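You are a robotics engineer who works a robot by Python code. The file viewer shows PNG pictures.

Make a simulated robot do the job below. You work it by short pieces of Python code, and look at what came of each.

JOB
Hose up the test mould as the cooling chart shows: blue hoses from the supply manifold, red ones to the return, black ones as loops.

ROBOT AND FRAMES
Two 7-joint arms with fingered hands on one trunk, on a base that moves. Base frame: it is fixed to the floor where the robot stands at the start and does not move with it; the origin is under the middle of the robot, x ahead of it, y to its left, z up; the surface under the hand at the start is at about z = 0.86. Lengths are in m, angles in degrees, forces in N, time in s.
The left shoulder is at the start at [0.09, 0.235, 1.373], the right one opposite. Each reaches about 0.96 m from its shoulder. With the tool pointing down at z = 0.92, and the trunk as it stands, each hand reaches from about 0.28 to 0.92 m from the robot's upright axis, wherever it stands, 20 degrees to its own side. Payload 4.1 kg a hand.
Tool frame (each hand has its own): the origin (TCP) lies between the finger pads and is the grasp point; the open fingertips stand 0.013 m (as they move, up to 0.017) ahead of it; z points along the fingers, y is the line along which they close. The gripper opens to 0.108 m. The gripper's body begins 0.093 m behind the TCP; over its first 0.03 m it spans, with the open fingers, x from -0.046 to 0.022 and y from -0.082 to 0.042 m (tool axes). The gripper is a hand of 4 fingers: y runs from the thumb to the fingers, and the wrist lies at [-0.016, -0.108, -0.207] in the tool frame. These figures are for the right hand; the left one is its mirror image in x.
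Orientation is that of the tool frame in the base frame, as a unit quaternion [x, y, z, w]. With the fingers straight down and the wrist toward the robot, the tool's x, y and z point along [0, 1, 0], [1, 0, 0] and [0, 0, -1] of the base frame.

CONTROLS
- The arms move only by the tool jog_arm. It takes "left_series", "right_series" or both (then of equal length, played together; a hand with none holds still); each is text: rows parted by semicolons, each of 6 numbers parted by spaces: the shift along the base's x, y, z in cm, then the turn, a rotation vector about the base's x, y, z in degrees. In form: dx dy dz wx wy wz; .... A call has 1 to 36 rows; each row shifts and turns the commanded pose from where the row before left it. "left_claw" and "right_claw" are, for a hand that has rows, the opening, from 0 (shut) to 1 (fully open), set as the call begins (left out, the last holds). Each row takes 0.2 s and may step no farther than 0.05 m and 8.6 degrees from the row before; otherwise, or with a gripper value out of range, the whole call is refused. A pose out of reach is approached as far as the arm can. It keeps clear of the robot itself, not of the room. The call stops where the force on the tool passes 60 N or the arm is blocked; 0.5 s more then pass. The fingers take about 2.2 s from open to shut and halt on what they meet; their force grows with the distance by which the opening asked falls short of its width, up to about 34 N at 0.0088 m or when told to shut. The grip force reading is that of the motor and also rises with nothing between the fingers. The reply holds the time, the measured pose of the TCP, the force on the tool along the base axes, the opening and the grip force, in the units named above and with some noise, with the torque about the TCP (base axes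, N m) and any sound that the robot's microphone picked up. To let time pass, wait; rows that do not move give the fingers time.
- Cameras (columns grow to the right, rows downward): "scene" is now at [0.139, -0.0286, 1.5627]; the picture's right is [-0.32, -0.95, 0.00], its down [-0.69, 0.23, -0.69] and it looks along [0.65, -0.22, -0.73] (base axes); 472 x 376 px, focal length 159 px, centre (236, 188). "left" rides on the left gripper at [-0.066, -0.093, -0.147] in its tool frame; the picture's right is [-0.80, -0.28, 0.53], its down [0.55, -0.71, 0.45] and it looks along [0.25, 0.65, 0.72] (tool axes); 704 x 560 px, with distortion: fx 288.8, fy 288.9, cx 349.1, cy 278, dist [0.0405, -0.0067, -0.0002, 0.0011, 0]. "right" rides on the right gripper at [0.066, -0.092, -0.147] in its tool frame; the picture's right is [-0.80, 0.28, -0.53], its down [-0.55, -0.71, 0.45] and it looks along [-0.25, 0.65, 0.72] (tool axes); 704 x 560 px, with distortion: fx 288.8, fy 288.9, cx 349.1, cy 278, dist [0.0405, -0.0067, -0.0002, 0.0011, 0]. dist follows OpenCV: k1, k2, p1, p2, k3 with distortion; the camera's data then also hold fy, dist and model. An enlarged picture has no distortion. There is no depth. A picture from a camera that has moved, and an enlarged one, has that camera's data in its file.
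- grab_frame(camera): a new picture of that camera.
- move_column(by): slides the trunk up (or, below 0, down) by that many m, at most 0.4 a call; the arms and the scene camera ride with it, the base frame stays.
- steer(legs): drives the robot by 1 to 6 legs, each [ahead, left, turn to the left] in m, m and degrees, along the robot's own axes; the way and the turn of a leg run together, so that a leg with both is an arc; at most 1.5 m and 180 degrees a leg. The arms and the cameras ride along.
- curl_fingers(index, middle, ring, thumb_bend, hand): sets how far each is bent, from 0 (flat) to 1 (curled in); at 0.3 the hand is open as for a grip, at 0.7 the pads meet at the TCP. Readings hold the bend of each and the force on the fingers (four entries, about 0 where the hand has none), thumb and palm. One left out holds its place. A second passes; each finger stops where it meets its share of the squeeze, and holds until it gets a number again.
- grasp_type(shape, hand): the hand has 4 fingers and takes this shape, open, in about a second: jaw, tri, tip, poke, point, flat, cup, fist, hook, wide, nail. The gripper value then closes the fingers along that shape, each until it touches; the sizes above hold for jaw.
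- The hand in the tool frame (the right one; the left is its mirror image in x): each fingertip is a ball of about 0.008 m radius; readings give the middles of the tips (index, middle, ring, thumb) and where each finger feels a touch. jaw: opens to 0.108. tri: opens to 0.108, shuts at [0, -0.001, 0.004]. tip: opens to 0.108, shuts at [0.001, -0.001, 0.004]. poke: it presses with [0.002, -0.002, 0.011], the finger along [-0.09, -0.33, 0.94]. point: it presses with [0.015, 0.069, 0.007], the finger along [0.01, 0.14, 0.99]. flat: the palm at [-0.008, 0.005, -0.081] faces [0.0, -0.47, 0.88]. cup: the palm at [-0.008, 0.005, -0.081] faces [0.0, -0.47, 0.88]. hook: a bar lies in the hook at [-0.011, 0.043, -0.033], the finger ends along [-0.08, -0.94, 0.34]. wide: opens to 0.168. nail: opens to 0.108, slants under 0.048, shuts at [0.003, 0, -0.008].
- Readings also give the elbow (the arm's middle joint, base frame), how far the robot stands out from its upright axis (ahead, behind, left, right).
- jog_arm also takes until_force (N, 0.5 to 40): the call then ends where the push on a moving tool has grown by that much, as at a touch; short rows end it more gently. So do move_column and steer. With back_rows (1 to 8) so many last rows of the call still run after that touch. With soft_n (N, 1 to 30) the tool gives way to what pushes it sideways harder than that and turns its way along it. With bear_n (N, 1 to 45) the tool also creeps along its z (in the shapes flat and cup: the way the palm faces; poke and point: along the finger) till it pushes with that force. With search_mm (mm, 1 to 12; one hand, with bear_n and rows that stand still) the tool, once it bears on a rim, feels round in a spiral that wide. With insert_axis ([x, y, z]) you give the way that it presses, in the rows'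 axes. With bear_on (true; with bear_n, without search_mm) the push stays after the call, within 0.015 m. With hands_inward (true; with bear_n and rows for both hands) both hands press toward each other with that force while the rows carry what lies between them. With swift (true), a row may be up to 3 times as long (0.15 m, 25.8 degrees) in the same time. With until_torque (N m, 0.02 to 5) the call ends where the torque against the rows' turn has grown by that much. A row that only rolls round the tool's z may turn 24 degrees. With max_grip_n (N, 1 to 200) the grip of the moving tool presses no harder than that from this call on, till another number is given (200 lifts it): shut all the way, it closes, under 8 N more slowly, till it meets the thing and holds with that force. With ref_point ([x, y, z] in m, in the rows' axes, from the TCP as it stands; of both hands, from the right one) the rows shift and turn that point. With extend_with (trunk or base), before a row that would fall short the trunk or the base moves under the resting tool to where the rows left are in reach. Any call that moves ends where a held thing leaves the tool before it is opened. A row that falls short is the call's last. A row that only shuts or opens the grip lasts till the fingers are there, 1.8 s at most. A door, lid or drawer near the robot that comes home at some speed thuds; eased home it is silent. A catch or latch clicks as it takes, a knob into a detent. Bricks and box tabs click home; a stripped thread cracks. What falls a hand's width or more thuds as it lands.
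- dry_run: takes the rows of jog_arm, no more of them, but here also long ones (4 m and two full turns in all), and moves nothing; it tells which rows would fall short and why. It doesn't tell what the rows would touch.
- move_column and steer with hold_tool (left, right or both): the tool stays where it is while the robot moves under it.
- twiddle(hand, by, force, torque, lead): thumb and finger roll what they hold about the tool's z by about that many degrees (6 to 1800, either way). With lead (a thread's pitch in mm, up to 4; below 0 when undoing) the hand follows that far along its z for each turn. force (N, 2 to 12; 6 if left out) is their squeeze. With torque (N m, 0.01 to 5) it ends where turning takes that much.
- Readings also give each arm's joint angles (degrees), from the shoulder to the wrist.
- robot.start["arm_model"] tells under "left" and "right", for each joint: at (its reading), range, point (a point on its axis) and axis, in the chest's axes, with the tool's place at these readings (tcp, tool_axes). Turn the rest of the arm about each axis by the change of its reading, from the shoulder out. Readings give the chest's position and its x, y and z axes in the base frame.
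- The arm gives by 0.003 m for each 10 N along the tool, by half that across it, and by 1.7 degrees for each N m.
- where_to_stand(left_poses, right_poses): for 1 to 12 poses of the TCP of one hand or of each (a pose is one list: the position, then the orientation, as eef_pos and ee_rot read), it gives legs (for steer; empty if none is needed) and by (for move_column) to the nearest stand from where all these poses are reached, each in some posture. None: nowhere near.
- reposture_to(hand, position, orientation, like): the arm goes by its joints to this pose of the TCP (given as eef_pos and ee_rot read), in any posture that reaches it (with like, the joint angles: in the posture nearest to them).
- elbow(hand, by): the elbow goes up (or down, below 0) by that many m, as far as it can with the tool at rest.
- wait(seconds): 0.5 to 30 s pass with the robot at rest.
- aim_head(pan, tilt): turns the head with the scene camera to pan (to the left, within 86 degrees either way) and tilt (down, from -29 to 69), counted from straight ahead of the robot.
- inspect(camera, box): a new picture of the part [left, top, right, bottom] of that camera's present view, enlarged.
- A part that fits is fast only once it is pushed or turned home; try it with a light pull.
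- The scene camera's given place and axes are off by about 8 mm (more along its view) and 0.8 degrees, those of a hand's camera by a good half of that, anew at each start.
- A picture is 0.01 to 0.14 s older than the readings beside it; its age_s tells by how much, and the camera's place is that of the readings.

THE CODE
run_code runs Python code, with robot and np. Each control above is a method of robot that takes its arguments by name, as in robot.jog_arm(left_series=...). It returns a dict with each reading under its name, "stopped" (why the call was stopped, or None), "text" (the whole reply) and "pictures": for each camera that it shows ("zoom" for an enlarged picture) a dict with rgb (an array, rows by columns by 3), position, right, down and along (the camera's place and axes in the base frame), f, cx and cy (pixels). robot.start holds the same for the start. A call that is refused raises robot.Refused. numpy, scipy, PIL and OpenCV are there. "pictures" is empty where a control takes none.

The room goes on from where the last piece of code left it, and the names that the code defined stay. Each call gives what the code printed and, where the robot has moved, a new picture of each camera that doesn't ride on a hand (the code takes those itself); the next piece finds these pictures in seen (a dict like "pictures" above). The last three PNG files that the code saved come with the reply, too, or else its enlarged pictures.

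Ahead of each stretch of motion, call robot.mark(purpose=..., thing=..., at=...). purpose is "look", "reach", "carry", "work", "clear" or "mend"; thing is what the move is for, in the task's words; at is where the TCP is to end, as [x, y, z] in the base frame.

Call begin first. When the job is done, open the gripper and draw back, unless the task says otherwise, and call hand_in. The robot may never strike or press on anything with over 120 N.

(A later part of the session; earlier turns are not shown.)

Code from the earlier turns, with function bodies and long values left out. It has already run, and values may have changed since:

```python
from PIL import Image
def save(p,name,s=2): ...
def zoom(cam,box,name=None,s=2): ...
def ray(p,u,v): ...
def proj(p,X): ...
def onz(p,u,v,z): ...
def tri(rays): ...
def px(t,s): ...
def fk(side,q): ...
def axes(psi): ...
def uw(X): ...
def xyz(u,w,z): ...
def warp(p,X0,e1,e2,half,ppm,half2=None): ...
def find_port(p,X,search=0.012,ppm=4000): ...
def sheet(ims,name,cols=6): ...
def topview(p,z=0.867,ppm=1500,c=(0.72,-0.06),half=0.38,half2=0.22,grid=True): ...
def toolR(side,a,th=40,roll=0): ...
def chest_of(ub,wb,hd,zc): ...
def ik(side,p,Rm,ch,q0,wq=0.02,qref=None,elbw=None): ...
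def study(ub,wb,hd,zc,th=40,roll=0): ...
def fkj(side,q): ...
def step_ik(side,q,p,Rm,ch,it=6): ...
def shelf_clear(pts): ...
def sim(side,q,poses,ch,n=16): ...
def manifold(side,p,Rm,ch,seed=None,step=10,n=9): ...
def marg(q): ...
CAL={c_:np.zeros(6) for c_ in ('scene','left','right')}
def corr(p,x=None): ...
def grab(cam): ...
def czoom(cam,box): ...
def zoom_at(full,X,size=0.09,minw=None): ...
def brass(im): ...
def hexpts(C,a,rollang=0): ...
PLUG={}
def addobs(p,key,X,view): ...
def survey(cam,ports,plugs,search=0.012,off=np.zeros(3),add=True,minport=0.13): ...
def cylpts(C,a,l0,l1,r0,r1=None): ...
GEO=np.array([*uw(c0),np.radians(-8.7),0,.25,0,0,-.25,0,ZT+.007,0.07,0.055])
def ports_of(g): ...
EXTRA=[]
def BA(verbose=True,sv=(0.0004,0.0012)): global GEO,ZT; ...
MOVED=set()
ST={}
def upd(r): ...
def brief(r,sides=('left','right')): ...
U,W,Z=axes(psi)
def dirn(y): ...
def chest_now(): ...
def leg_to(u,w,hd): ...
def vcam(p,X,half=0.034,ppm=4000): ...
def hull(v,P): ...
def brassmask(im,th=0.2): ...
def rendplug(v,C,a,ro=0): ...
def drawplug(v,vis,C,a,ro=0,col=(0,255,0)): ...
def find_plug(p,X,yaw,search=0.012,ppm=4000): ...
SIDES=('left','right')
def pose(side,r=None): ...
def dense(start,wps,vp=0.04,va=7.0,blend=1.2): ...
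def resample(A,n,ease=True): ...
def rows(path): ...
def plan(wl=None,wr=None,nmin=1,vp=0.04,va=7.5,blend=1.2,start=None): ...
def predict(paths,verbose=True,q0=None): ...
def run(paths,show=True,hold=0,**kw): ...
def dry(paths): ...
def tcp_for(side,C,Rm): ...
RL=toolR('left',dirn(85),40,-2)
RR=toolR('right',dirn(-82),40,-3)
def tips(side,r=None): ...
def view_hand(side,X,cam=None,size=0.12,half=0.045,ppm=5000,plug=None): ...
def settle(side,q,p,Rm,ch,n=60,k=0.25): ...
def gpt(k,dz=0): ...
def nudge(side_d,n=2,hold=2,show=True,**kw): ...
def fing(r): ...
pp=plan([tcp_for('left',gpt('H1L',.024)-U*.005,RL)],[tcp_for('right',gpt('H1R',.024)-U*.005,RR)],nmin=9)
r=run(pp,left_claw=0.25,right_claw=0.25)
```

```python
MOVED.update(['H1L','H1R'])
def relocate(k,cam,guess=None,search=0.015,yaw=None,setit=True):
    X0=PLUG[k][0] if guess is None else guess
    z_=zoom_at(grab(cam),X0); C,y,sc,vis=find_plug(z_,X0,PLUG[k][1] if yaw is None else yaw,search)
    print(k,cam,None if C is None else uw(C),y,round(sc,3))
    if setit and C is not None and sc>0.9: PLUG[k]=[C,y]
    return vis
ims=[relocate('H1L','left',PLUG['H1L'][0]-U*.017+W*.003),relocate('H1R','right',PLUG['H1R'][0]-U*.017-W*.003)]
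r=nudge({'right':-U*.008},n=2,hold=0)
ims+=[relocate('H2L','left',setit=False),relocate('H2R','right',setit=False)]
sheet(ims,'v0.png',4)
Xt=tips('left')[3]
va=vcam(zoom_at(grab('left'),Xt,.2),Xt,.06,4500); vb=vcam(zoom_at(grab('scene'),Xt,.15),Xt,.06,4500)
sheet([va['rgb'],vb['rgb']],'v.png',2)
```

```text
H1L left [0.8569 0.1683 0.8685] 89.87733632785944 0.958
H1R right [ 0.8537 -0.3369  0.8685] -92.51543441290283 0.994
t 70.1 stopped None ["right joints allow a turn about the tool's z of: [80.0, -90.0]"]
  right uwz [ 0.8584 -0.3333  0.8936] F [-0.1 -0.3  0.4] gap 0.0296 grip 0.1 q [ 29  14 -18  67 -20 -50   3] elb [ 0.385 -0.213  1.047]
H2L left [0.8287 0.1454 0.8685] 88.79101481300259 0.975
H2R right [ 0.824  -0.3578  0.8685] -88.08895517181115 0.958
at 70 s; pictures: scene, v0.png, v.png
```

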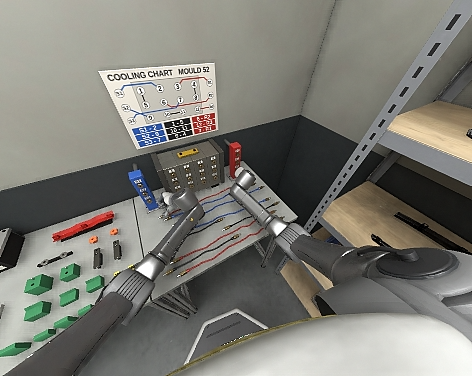

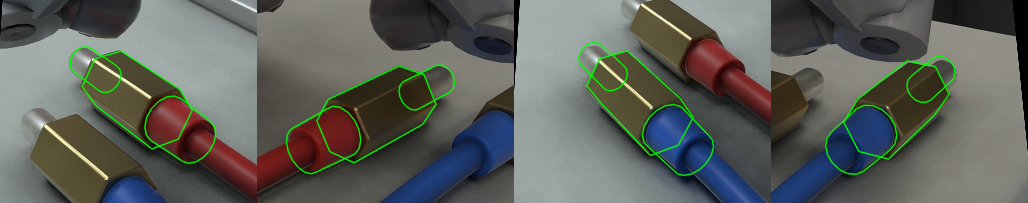

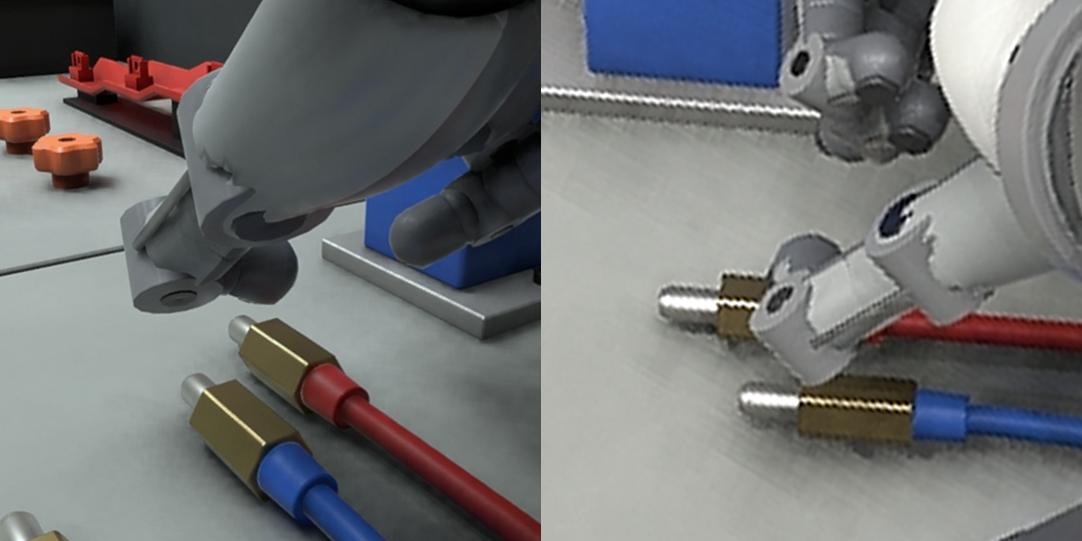

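```python
p,Rm=pose('left')
for nm,a_,b_ in (('IP lower end',(178,297),(277,367)),('ball',(262,268),(267,268)),('IP upper end',(148,205),(238,299)),('MCP lower',(268,226),(415,305))):
    X,e=tri([ray(va,*a_),ray(vb,*b_)]); print(nm,np.round(Rm.T@(X-p)*1000,1),np.round(uw(X-Xt)*1000,1),np.round(e,4))
print(ST['left_fingertips'])
```

```text
IP lower end [ -4.2 -47.8 -15. ] [-26.2  -5.    0.7] [0.0012 0.0012]
ball [  1.2 -23.3  -9.5] [-1.1  0.7  0.9] [0.0006 0.0006]
IP upper end [ 14.4 -47.5 -23.4] [-25.8   3.9  19.1] [0.0008 0.0008]
MCP lower [-12.  -42.2 -51.3] [-23.9 -34.5  23.8] [0.0015 0.0015]
[[-0.0018, 0.0214, -0.0076], [0.0098, -0.0043, -0.0509], [0.0271, -0.0075, -0.0601], [0.0001, -0.0222, -0.0091]]
at 70 s; pictures: none, as the robot has not moved
```

```python
PC={'left':np.array([-.001,-.0004,-.0085]),'right':np.array([.001,-.0004,-.009])}
RL=toolR('left',dirn(90),40,0)
robot.mark(purpose='reach',thing='red hose (12-R3)',at=[float(x) for x in gpt('H1L')])
C=PLUG['H1L'][0]
pp=plan([tcp_for('left',C+W*.023+Z*.018,RL),tcp_for('left',C+W*.023-Z*.004,RL)],None,nmin=9,blend=.4)
r=run(pp,until_force=3); fing(r)
print((uw(tips('left')[[0,3]])-uw(C))*1000)
Image.fromarray(view_hand('left',C+W*.01,size=.15,half=.05,ppm=7000,plug=(C,dirn(PLUG['H1L'][1])))).save('v.png')
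```

```text
t 73.2 stopped stopped in row 9 (left hand): the force on the tool changed by as much as was asked; the commanded pose now lies on the row's line, as far along as the tool got ["left joints allow a turn about the tool's z of: [110.0, -50.0]", "stopped in row 9 (left hand): the force on the tool changed by as much as was asked; the commanded pose now lies on the row's line, as far along as the tool got"]
  left uwz [0.8576 0.1952 0.8636] F [0.4 1.4 2.3] gap 0.0269 grip 0.1 q [ 32   3 -36  61 -30 -86  40] elb [0.494 0.295 1.047]
left tips [[-0.0015, 0.0215, -0.0082], [0.0001, -0.0222, -0.0091]] ff [1.5, 0.0, 0.0, 0.1, 0.0, 0.0] touch [[-0.0056, 0.018, 0.0016], None, None, None]
right tips [[0.0014, 0.0211, -0.0081], [-0.0002, -0.0223, -0.0094]] ff [0.0, 0.0, 0.0, 0.0, 0.1, 0.0] touch None
[[ 22.1771  20.1897   0.2199]
 [-21.5023  21.2999   2.204 ]]
at 73 s; pictures: scene, v.png
```

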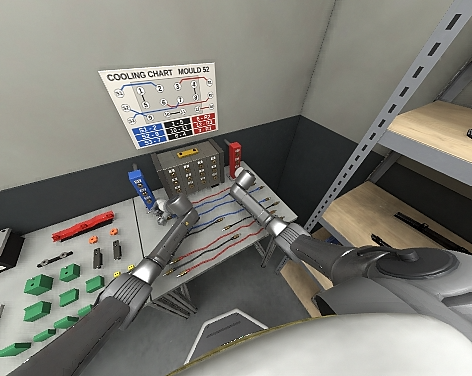

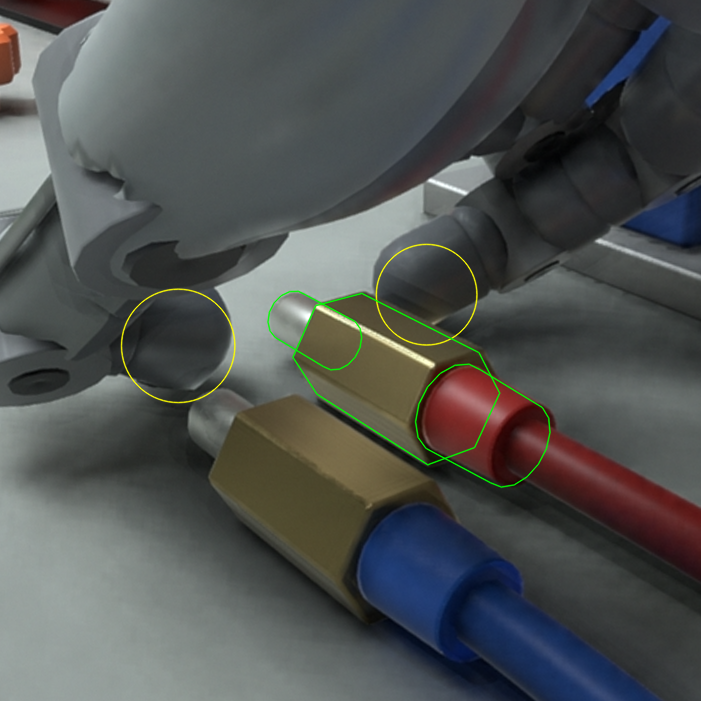

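```python
RL=toolR('left',dirn(90),40,-2.5)
p,Rm=pose('left'); ti=tips('left')[0]; ft=np.array(ST['left_fingertips'][0])
tgt=ti+W*(-0.0202-0.002)+Z*0.0003+U*0.000
pp=plan([(tgt-RL@ft,RL)],None,nmin=5)
r=run(pp); fing(r); print((uw(tips('left')[[0,3]])-uw(C))*1000)
v1=view_hand('left',C,size=.15,half=.04,ppm=6500,plug=(C,dirn(PLUG['H1L'][1])))
if abs(r['left_force'][2])<6 and not r['stopped']:
    r=nudge({'left':Z*0},n=1,hold=0,left_claw=0,max_grip_n=5); fing(r); print((uw(tips('left')[[0,3]])-uw(C))*1000)
sheet([v1,view_hand('left',C,size=.15,half=.04,ppm=6500,plug=(C,dirn(PLUG['H1L'][1])))],'v.png',2)
```

```text
t 74.7 stopped None ["left joints allow a turn about the tool's z of: [110.0, -40.0]"]
  left uwz [0.8585 0.1753 0.8637] F [-0.8  1.2  2.7] gap 0.029 grip 0.1 q [ 34   1 -38  58 -33 -86  44] elb [0.492 0.281 1.051]
left tips [[-0.0026, 0.0207, -0.0078], [0.0007, -0.022, -0.0098]] ff [0.1, 0.1, 0.1, 0.0, 2.7, 0.0] touch [None, None, None, [-0.0056, -0.0197, -0.0022]]
right tips [[0.0014, 0.0211, -0.0081], [-0.0002, -0.0223, -0.0094]] ff [0.1, 0.1, 0.0, 0.0, 0.0, 0.1] touch None
[[ 22.2418   0.1294   0.342 ]
 [-20.5842   1.044    2.1518]]
t 76.2 stopped None ["left joints allow a turn about the tool's z of: [110.0, -40.0]"]
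  left uwz [0.8589 0.1748 0.8656] F [0.4 0.3 4. ] gap 0.0121 grip 5.4 q [ 34   1 -38  58 -33 -86  44] elb [0.492 0.282 1.05 ]
left tips [[-0.0033, 0.0132, -0.0072], [-0.0009, -0.0159, -0.0092]] ff [5.5, 0.0, 0.0, 0.0, 5.4, 0.0] touch [[-0.0031, 0.0078, -0.0034], None, None, [-0.0033, -0.0104, -0.0053]]
right tips [[0.0014, 0.0211, -0.0081], [-0.0002, -0.0223, -0.0094]] ff [0.0, 0.0, 0.0, 0.0, 0.1, 0.1] touch None
[[ 15.1738  -0.6165   1.0314]
 [-14.0355  -0.2791   2.8415]]
at 76 s; pictures: scene, v.png
```

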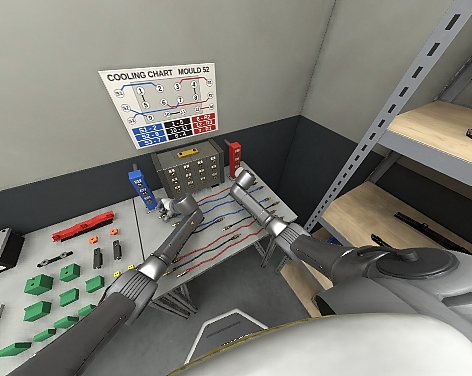

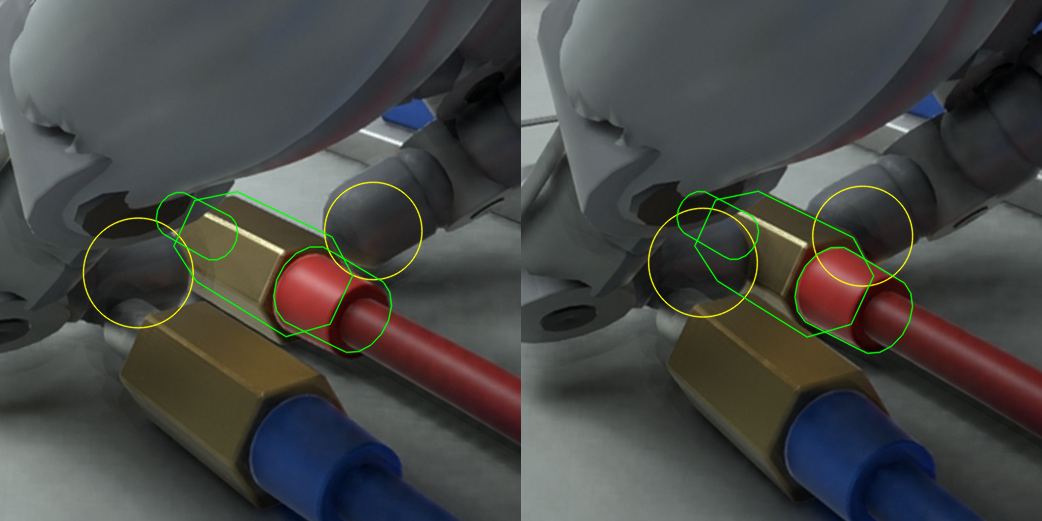

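```python
robot.mark(purpose='carry',thing='red hose (12-R3)',at=[float(x) for x in C+Z*.01])
r=nudge({'left':Z*.011},n=2,hold=1); fing(r); print((uw(tips('left')[[0,3]])-uw(C))*1000)
Image.fromarray(view_hand('left',C+Z*.009,size=.15,half=.04,ppm=9000,plug=(C+Z*.009,dirn(PLUG['H1L'][1])))).save('v.png')
```

```text
t 77.3 stopped None ["left joints allow a turn about the tool's z of: [110.0, -40.0]"]
  left uwz [0.8581 0.1734 0.8749] F [ 0.2 -0.5 -0.1] gap 0.0089 grip 3.1 q [ 33   1 -37  60 -33 -87  43] elb [0.493 0.282 1.049]
left tips [[-0.0027, 0.0107, -0.0078], [-0.0021, -0.0117, -0.009]] ff [0.5, 0.0, 0.0, 0.1, 0.9, 0.0] touch [[-0.0056, 0.0061, -0.0021], None, None, [-0.0072, -0.0071, -0.0004]]
right tips [[0.0014, 0.0211, -0.0081], [-0.0002, -0.0223, -0.0094]] ff [0.0, 0.0, 0.0, 0.1, 0.1, 0.0] touch None
[[ 11.8067  -1.9351  11.0601]
 [-10.6273  -2.3459  11.3877]]
at 77 s; pictures: scene, v.png
```

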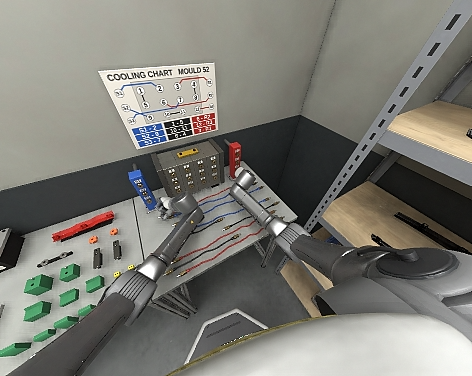

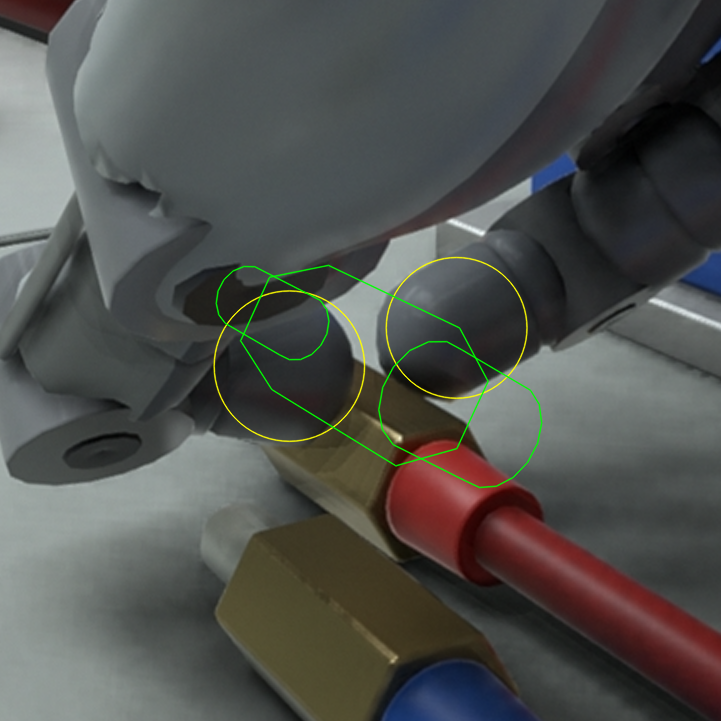

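```python
robot.mark(purpose='mend',thing='red hose (12-R3)',at=[float(x) for x in C])
def report(r,s):
    p,Rm=pose(s,r); t=tips(s,r)[[0,3]]; T=r.get(s+'_touch') or [None]*4
    print('t',r['time'],'F',np.round(uw(r.get(s+'_mean force',r[s+'_force'])),1),'gap',r[s+'_gripper_width'],'grip',r[s+'_grasp_force'],'ff',r[s+'_finger forces'][0],r[s+'_finger forces'][4],'tipz',np.round((t[:,2]-.86)*1000,1),'sep %.1f'%(1000*np.linalg.norm(t[0]-t[1])),'touch(u,w,z)',[None if T[j] is None else np.round(uw(Rm@(np.array(T[j])-r[s+'_fingertips'][j]))*1000,1).tolist() for j in (0,3)],r['stopped'] or '')
for i in range(4):
    r=nudge({'left':-Z*.003},n=1,hold=2,show=False); report(r,'left')
    if r['left_force'][2]>16: break
r=upd(robot.wait(seconds=1.0)); report(r,'left')
Image.fromarray(view_hand('left',C,size=.15,half=.04,ppm=9000,plug=(C,dirn(PLUG['H1L'][1])))).save('v.png')
```

```text
t 78.4 F [-0.6 -0.2  3.4] gap 0.0066 grip 4.4 ff 4.4 3.8 tipz [19.3 19.6] sep 22.4 touch(u,w,z) [[-4.5, 2.5, -8.3], [4.5, 1.5, -10.4]] 
t 79.3 F [-0.7  0.9 10.1] gap 0.0091 grip 5.1 ff 6.3 7.0 tipz [17.8 18.6] sep 23.9 touch(u,w,z) [[-3.3, 2.0, -8.4], [5.7, 2.3, -9.9]] 
t 80.0 F [-0.3 -0.1  8.2] gap 0.0101 grip 4.7 ff 7.0 6.2 tipz [13.1 14.5] sep 26.9 touch(u,w,z) [[-6.0, 3.5, -3.1], [5.2, 4.3, -6.1]] 
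t 80.7 F [0.3 0.1 9.4] gap 0.0105 grip 4.8 ff 8.9 7.8 tipz [11.6 13. ] sep 26.9 touch(u,w,z) [[-4.1, 3.4, -2.8], [5.1, 5.0, -4.4]] 
t 81.7 F [-0.3  0.5  9.7] gap 0.0105 grip 5.0 ff 8.8 7.9 tipz [11.5 12.9] sep 26.9 touch(u,w,z) [[-4.6, 3.3, -2.5], [5.6, 3.8, -4.4]]
at 82 s; pictures: scene, v.png
```

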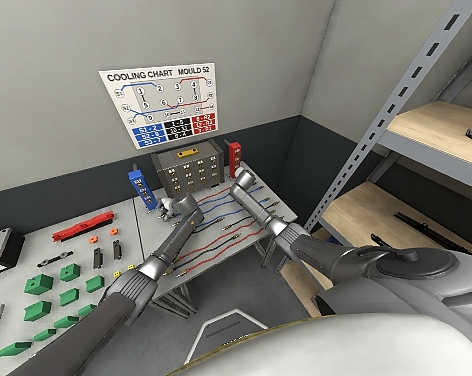

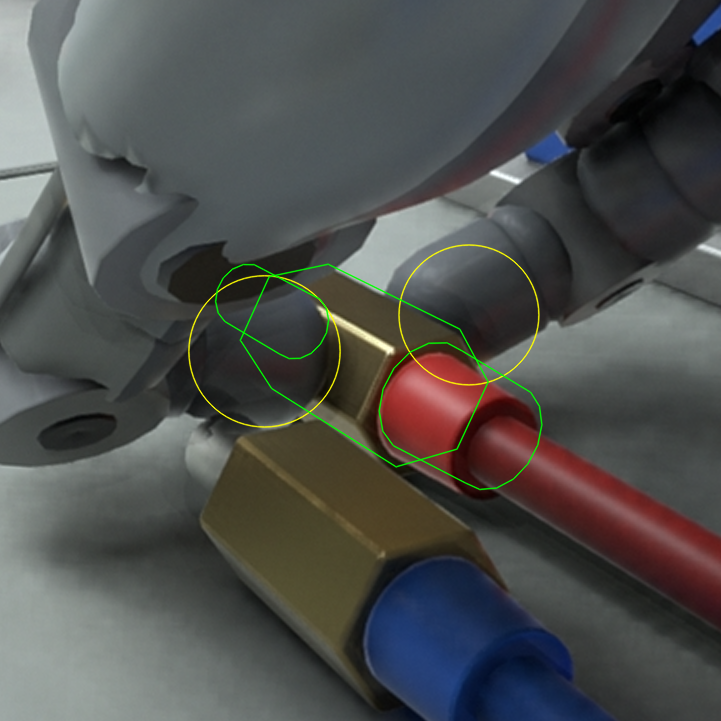

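```python
for i in range(2):
    r=nudge({'left':W*.015},n=3,hold=2,show=False); report(r,'left'); print(uw(r['left_eef_pos']),uw(r['left_force']),r['left_wrist_torque'])
    if r['stopped']: break
Cg=tips('left')[[0,3]].mean(0); Cg[2]=C[2]
Image.fromarray(view_hand('left',Cg,size=.15,half=.04,ppm=9000,plug=(Cg,dirn(PLUG['H1L'][1])))).save('v.png')
```

```text
t 82.8 F [-0.6 -2.9  8.1] gap 0.0104 grip 5.0 ff 8.9 8.0 tipz [12.8 12.6] sep 25.8 touch(u,w,z) [[-3.8, 3.1, -4.9], [5.4, 3.5, -4.2]] 
[0.8581 0.1873 0.8674] [-0.8731 -2.2556  8.    ] [-0.05, -0.01, 0.02]
t 83.9 F [-0.7 -2.8  9.5] gap 0.011 grip 5.1 ff 9.0 8.6 tipz [11.7 11.5] sep 25.8 touch(u,w,z) [[-4.3, 3.9, -3.8], [5.9, 3.7, -4.2]] 
[0.8596 0.201  0.8663] [-0.5111 -3.3134 10.3   ] [-0.05, 0.0, 0.0]
at 84 s; pictures: scene, v.png
```

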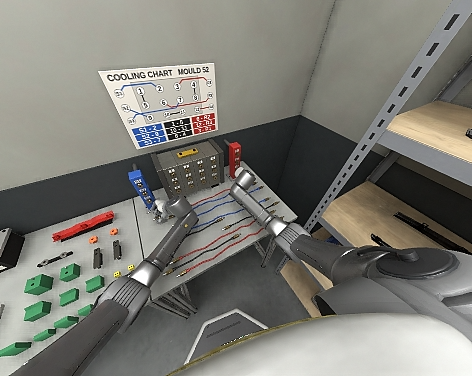

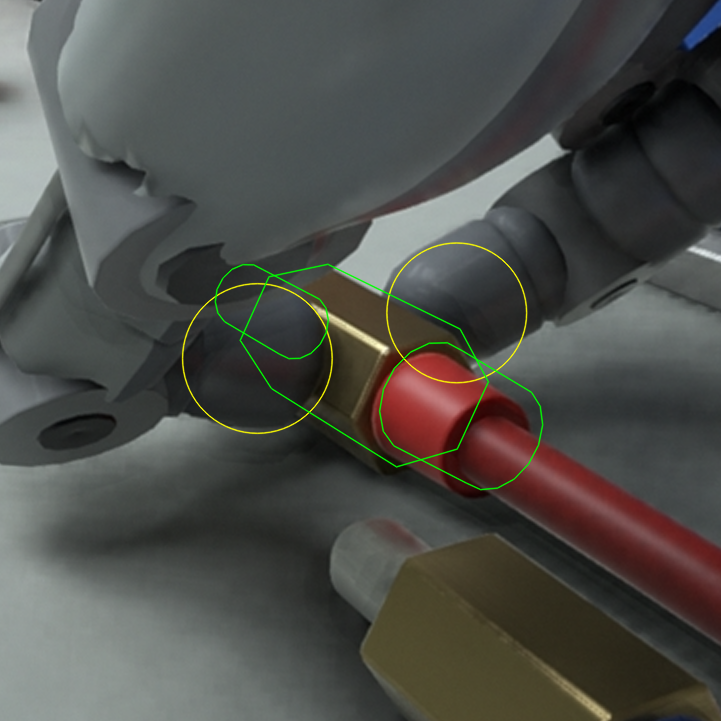

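```python
EXTRA.append(lambda g,cal:(g[10]-0.8670)/0.0004)
BA(verbose=False); print(GEO,CAL)
Ch=Cg+W*.001; Ch[2]=GEO[10]; PLUG['H1L']=[Ch,90.]
def series(side,steps,**kw):
    r=upd(robot.jog_arm(**{side+'_series':'; '.join('%.3f %.3f %.3f 0 0 0'%tuple(100*np.array(d)) for d in steps)},**kw)); return r
O=np.zeros(3)
r=series('left',[Z*.002,O,O,-W*.006,-W*.007,-W*.005,-Z*.002,O],left_claw=0.21); report(r,'left')
v0=relocate('H1L','left',Ch,setit=False)
print((uw(tips('left')[[0,3]])-uw(Ch))*1000)
Image.fromarray(view_hand('left',Ch-W*.01,size=.15,half=.04,ppm=9000,plug=(Ch,dirn(90)))).save('v.png')
```

```text
[ 0.9125 -0.0516  0.9951 -0.151   0.0001  0.2495 -0.0002 -0.0002 -0.2494  0.0003  0.8674  0.0699  0.0549] {'scene': array([-0.001 ,  0.0265, -0.0081, -0.0038,  0.0006,  0.    ]), 'left': array([-0.0061,  0.0006,  0.0028, -0.003 , -0.0006, -0.0042]), 'right': array([ 0.0042, -0.0028,  0.0046, -0.0033,  0.0005, -0.005 ])}
t 85.7 F [-0.   0.2  1.4] gap 0.0226 grip 0.1 ff 0.0 1.6 tipz [8.9 9.2] sep 38.4 touch(u,w,z) [None, [4.5, 1.9, -9.1]] 
H1L left None None 0
[[ 19.8256 -13.3557   1.5264]
 [-18.5272 -13.7849   1.8449]]
at 86 s; pictures: scene, v.png
```

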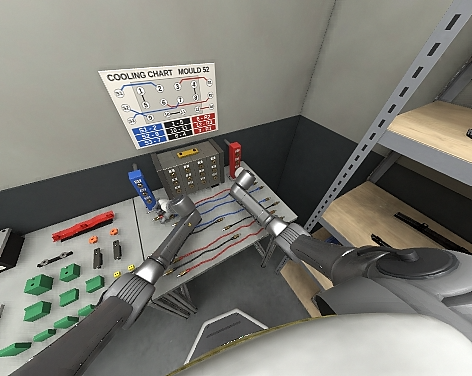

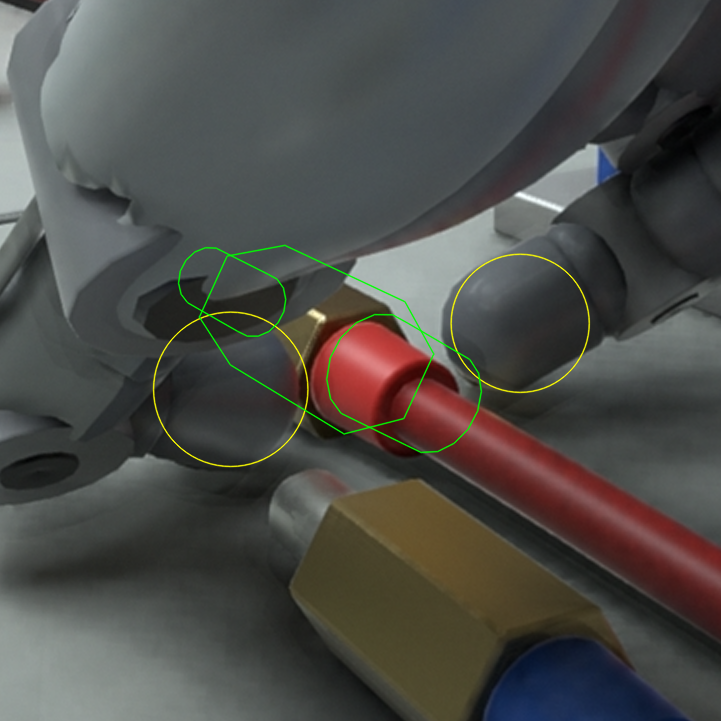

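```python
r=series('left',[-W*.003-U*.001,-W*.003-U*.0005,-Z*.0006]); report(r,'left')
r=series('left',[O],left_claw=0,max_grip_n=12); report(r,'left')
Cg=tips('left')[[0,3]].mean(0); Cg[2]=GEO[10]; Ch=Cg+W*.0183
Image.fromarray(view_hand('left',Cg,size=.15,half=.04,ppm=9000,plug=(Ch,dirn(90)))).save('v.png')
```

```text
t 86.6 F [-0.9  0.7  4.8] gap 0.0219 grip 0.0 ff 0.0 4.4 tipz [10.5 11.9] sep 39.6 touch(u,w,z) [None, [3.4, 2.0, -10.6]] 
t 87.7 F [0.6 0.6 4.7] gap 0.0057 grip 9.0 ff 5.2 2.1 tipz [7.3 8.1] sep 23.7 touch(u,w,z) [[-3.3, 2.6, -6.2], [6.2, 0.3, -4.4]]
at 88 s; pictures: scene, v.png
```

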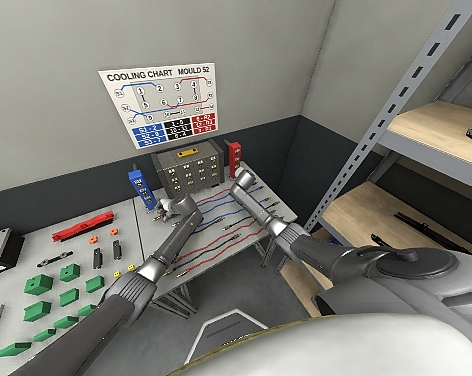

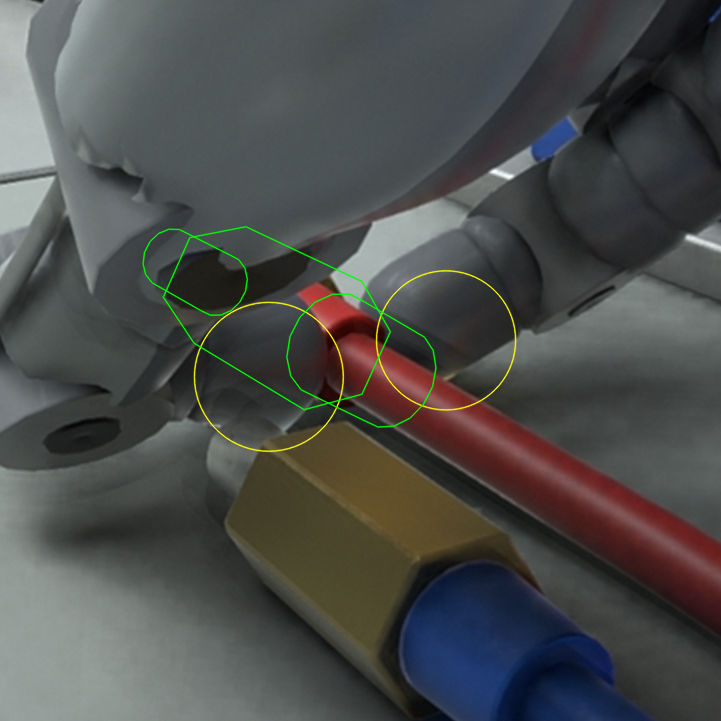

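```python
r=upd(robot.wait(seconds=0.5)); report(r,'left'); print(r['left_fingertips'],r['left_touch'])
sheet([view_hand('left',Cg,size=.08,half=.025,ppm=11000),view_hand('left',Cg+W*.012,cam='scene',size=.1,half=.04,ppm=6875,plug=(Ch,dirn(90)))],'v.png',2)
```

```text
t 88.2 F [0.2 0.5 4. ] gap 0.0076 grip 11.6 ff 10.1 12.3 tipz [9.4 8.4] sep 21.3 touch(u,w,z) [[-3.6, 4.2, -2.9], [6.0, 4.8, -2.5]] 
[[-0.0025, 0.0097, -0.0084], [0.0086, -0.0041, -0.0561], [0.027, -0.0064, -0.0641], [-0.0026, -0.0116, -0.0085]] [[-0.001, 0.006, -0.0036], None, None, [-0.0007, -0.0057, -0.0033]]
at 88 s; pictures: scene, v.png
```

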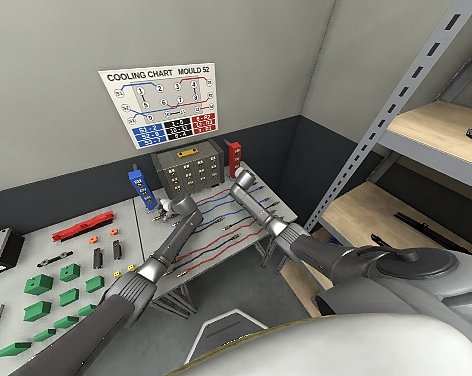

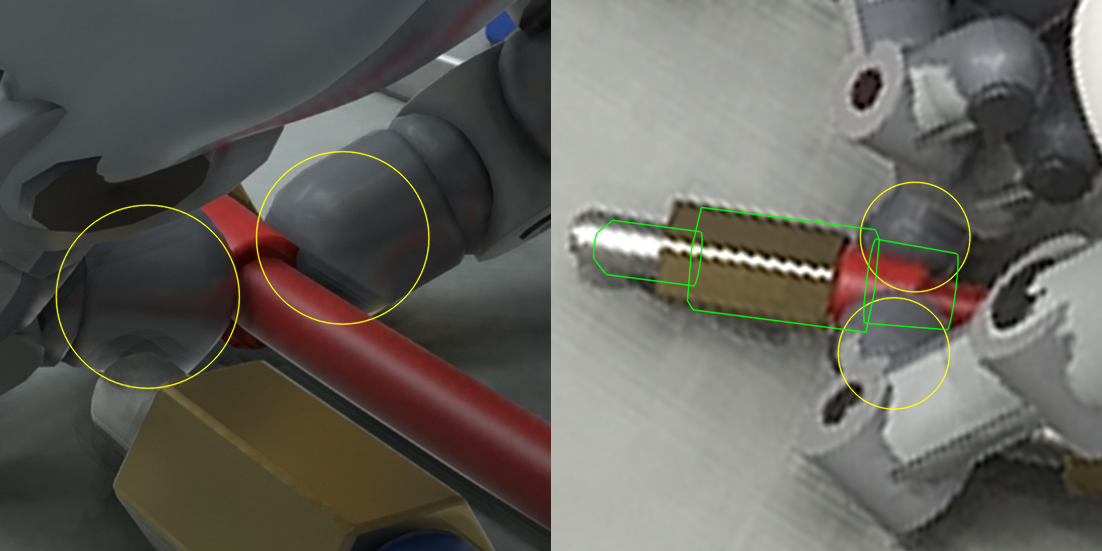

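```python
robot.mark(purpose='carry',thing='red hose (12-R3)',at=[float(x) for x in Cg+Z*.015])
r=series('left',[Z*.005,Z*.006-U*.002,Z*.006-U*.002,O]); report(r,'left')
Cg=tips('left')[[0,3]].mean(0)-Z*.002; Ch=Cg+W*.023
sheet([view_hand('left',Cg,size=.12,half=.035,ppm=7850,plug=(Ch,dirn(90))),view_hand('left',Cg+W*.012,cam='scene',size=.1,half=.04,ppm=6875,plug=(Ch,dirn(90)))],'v.png',2)
save(grab('right'),'r.png',1)
```

```text
t 89.3 F [-0.4 -0.3  0.9] gap 0.0056 grip 6.1 ff 3.9 4.0 tipz [21.9 22.9] sep 21.9 touch(u,w,z) [[-5.7, 0.5, -0.1], [5.6, 0.3, -1.3]]
at 89 s; pictures: scene, v.png, r.png
```

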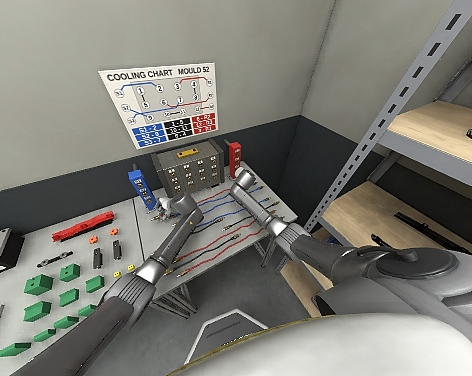

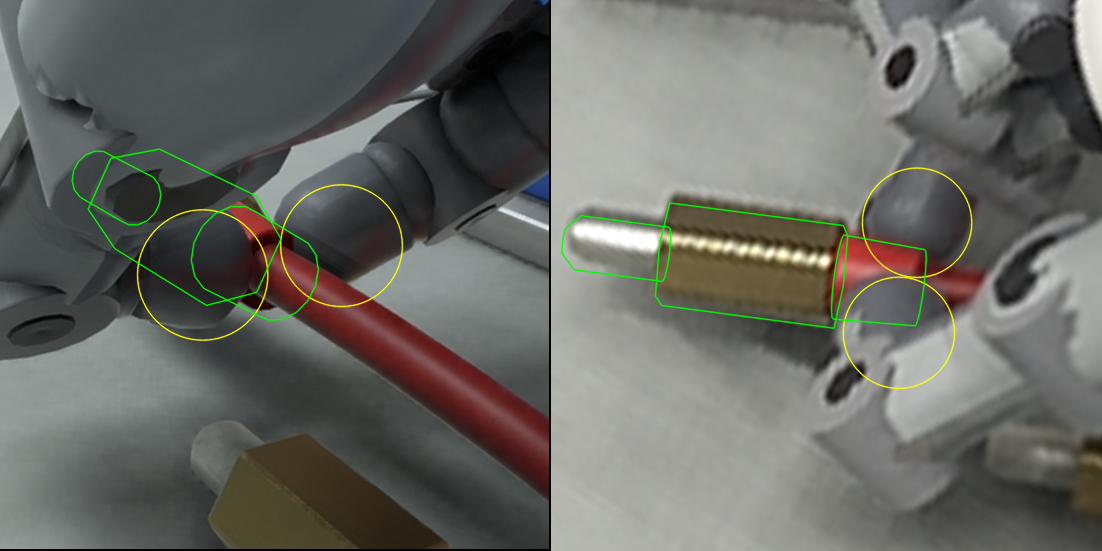

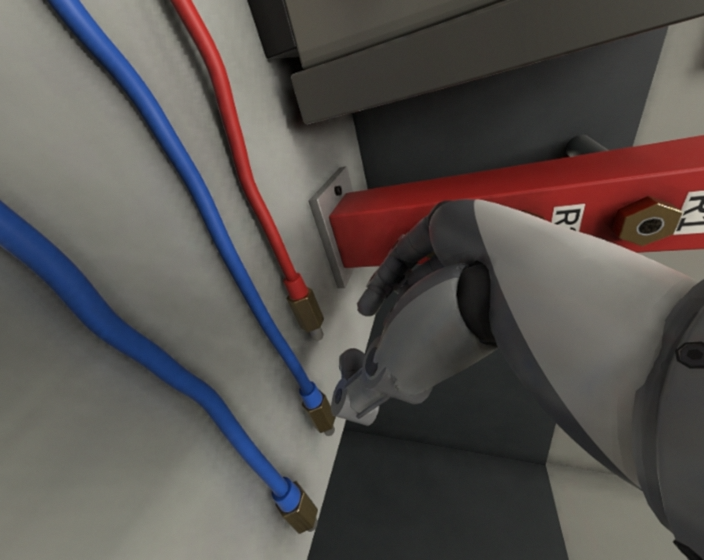

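```python
r=series('left',[W*.004+Z*.002-U*.002]*5+[O,O],left_claw=0,max_grip_n=25); report(r,'left')
Cg=tips('left')[[0,3]].mean(0)-Z*.001; Ch=Cg+W*.023
sheet([view_hand('left',Cg,size=.12,half=.035,ppm=7850,plug=(Ch,dirn(90))),view_hand('left',Cg+W*.012,cam='scene',size=.1,half=.04,ppm=6875,plug=(Ch,dirn(90)))],'v.png',2)
v0=relocate('H1R','right',PLUG['H1R'][0]+W*.038,search=.02); 
Image.fromarray(v0).save('v0.png')
Image.fromarray(topview(grab('right'),z=.864,ppm=4000,c=(.85,-.3),half=.11,half2=.08)).save('t.png')
```

```text
t 90.9 F [-0.1  0.1 -0.5] gap 0.0037 grip 11.2 ff 8.8 9.0 tipz [31.5 32.6] sep 20.5 touch(u,w,z) [[-4.7, 2.4, -1.1], [4.9, 4.0, -2.7]] 
H1R right [ 0.8545 -0.2855  0.8674] -86.97936303830116 0.995
at 91 s; pictures: scene, v.png, v0.png, t.png
```

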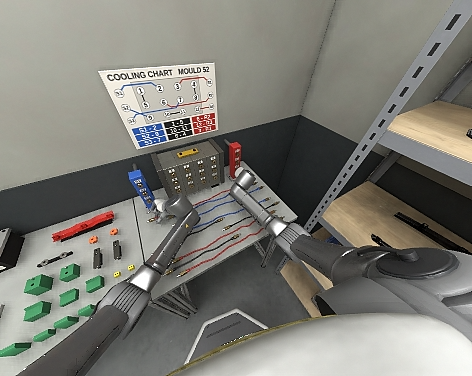

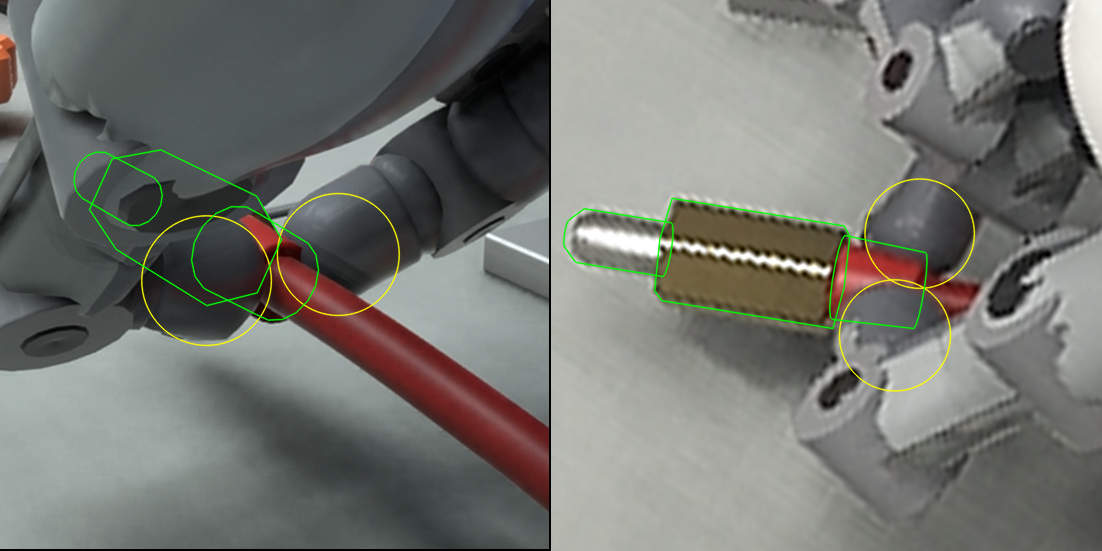

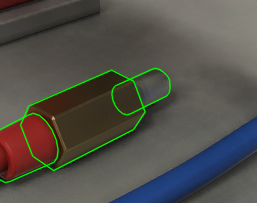

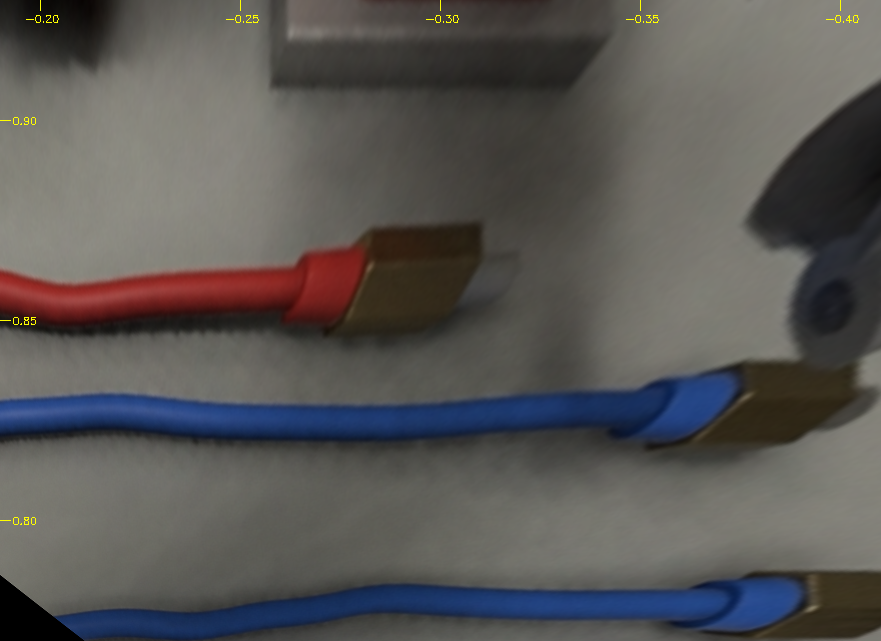

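```python
BACK=0.0218; ZT=0.8602
def gp(k,h,du=0):
    X=PLUG[k][0]-dirn(PLUG[k][1])*BACK+U*du; X[2]=ZT+h; return X
RR=toolR('right',dirn(-86),40,-1.5)
robot.mark(purpose='reach',thing='red hose (12-R3)',at=[float(x) for x in gp('H1R',.009)])
pp=plan(None,[tcp_for('right',gp('H1R',.030,.002),RR),tcp_for('right',gp('H1R',.015,.003),RR)],nmin=7,blend=.4)
r=run(pp,right_claw=0.22); report(r,'right')
if not r['stopped']:
    r=series('right',[U*.004-Z*.001,U*.004-Z*.001,U*.004-Z*.002,-Z*.002,-Z*.002],until_force=3); report(r,'right')
C=PLUG['H1R'][0]+U*.01
v0=relocate('H1R','right',C,setit=False)
print(uw(tips('right')[[0,3]]))
sheet([view_hand('right',gp('H1R',.007,.012),size=.12,half=.035,ppm=7850,plug=(C,dirn(-87))),view_hand('right',C,cam='scene',size=.1,half=.04,ppm=6875,plug=(C,dirn(-87)))],'v.png',2)
```

```text
t 93.3 stopped None ["right joints allow a turn about the tool's z of: [70.0, -90.0]"]
  right uwz [ 0.8568 -0.2698  0.8678] F [-0.1  0.4 -0.7] gap 0.0222 grip 0.1 q [ 31  12 -29  62 -24 -56  18] elb [ 0.402 -0.196  1.051]
t 93.3 F [-0.1  0.4 -0.7] gap 0.0222 grip 0.1 ff 0.1 0.1 tipz [12.7 13.6] sep 40.0 touch(u,w,z) [None, None] 
t 95.0 F [0.1 0.3 2. ] gap 0.0229 grip 0.1 ff 0.0 1.6 tipz [9.  9.9] sep 40.0 touch(u,w,z) [None, [3.7, -1.5, -9.3]] stopped in row 5 (right hand): the force on the tool changed by as much as was asked; the commanded pose now lies on the row's line, as far along as the tool got
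H1R right None None 0
[[ 0.8897 -0.2615  0.869 ]
 [ 0.85   -0.2653  0.8699]]
at 95 s; pictures: scene, v.png
```

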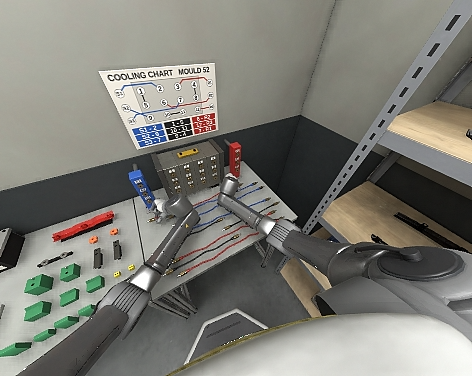

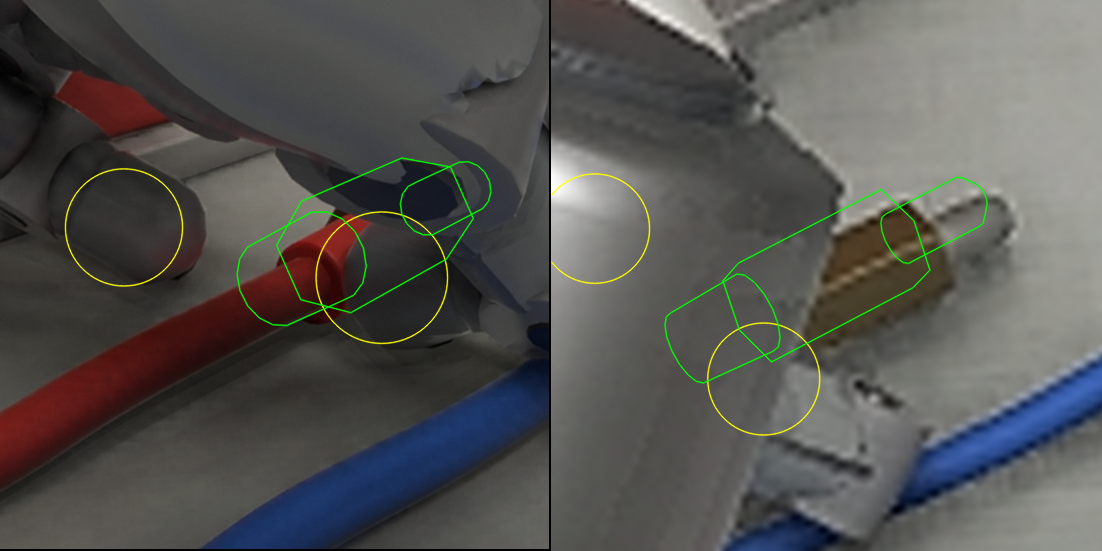

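```python
r=series('right',[-W*.003-U*.001,-U*.002-Z*.0004,-U*.002,O,O],right_claw=0,max_grip_n=12); report(r,'right')
Cg=tips('right')[[0,3]].mean(0); Cg[2]=GEO[10]; Ch=Cg+dirn(-87)*.0225
sheet([view_hand('right',Cg,size=.12,half=.035,ppm=7850,plug=(Ch,dirn(-87))),view_hand('right',Ch,cam='scene',size=.1,half=.04,ppm=6875,plug=(Ch,dirn(-87)))],'v.png',2)
if r['right_finger forces'][0]>3 and abs(r['right_force'][2])<9:
    robot.mark(purpose='carry',thing='red hose (12-R3)',at=[float(x) for x in Cg+Z*.025])
    r=series('right',[Z*.005,Z*.007-U*.003,Z*.008-U*.006+W*.002,Z*.006-U*.006+W*.002,O]); report(r,'right')
    Cg=tips('right')[[0,3]].mean(0)-Z*.001; Ch=Cg+dirn(-87)*.0225
    sheet([view_hand('right',Cg,size=.12,half=.035,ppm=7850,plug=(Ch,dirn(-87))),view_hand('right',Ch,cam='scene',size=.1,half=.04,ppm=6875,plug=(Ch,dirn(-87)))],'v2.png',2)
```

```text
t 96.4 F [ 0.3 -0.1  2.4] gap 0.0071 grip 5.7 ff 8.3 8.0 tipz [9.5 9. ] sep 21.0 touch(u,w,z) [[-3.8, -3.9, -2.1], [6.7, -4.2, -1.5]] 
t 97.9 F [-0.5 -0.3 -0.4] gap 0.0072 grip 5.6 ff 4.6 4.3 tipz [35.  35.2] sep 22.1 touch(u,w,z) [[-5.4, -1.6, -2.0], [6.5, -0.4, -1.7]]
at 98 s; pictures: scene, v.png, v2.png
```

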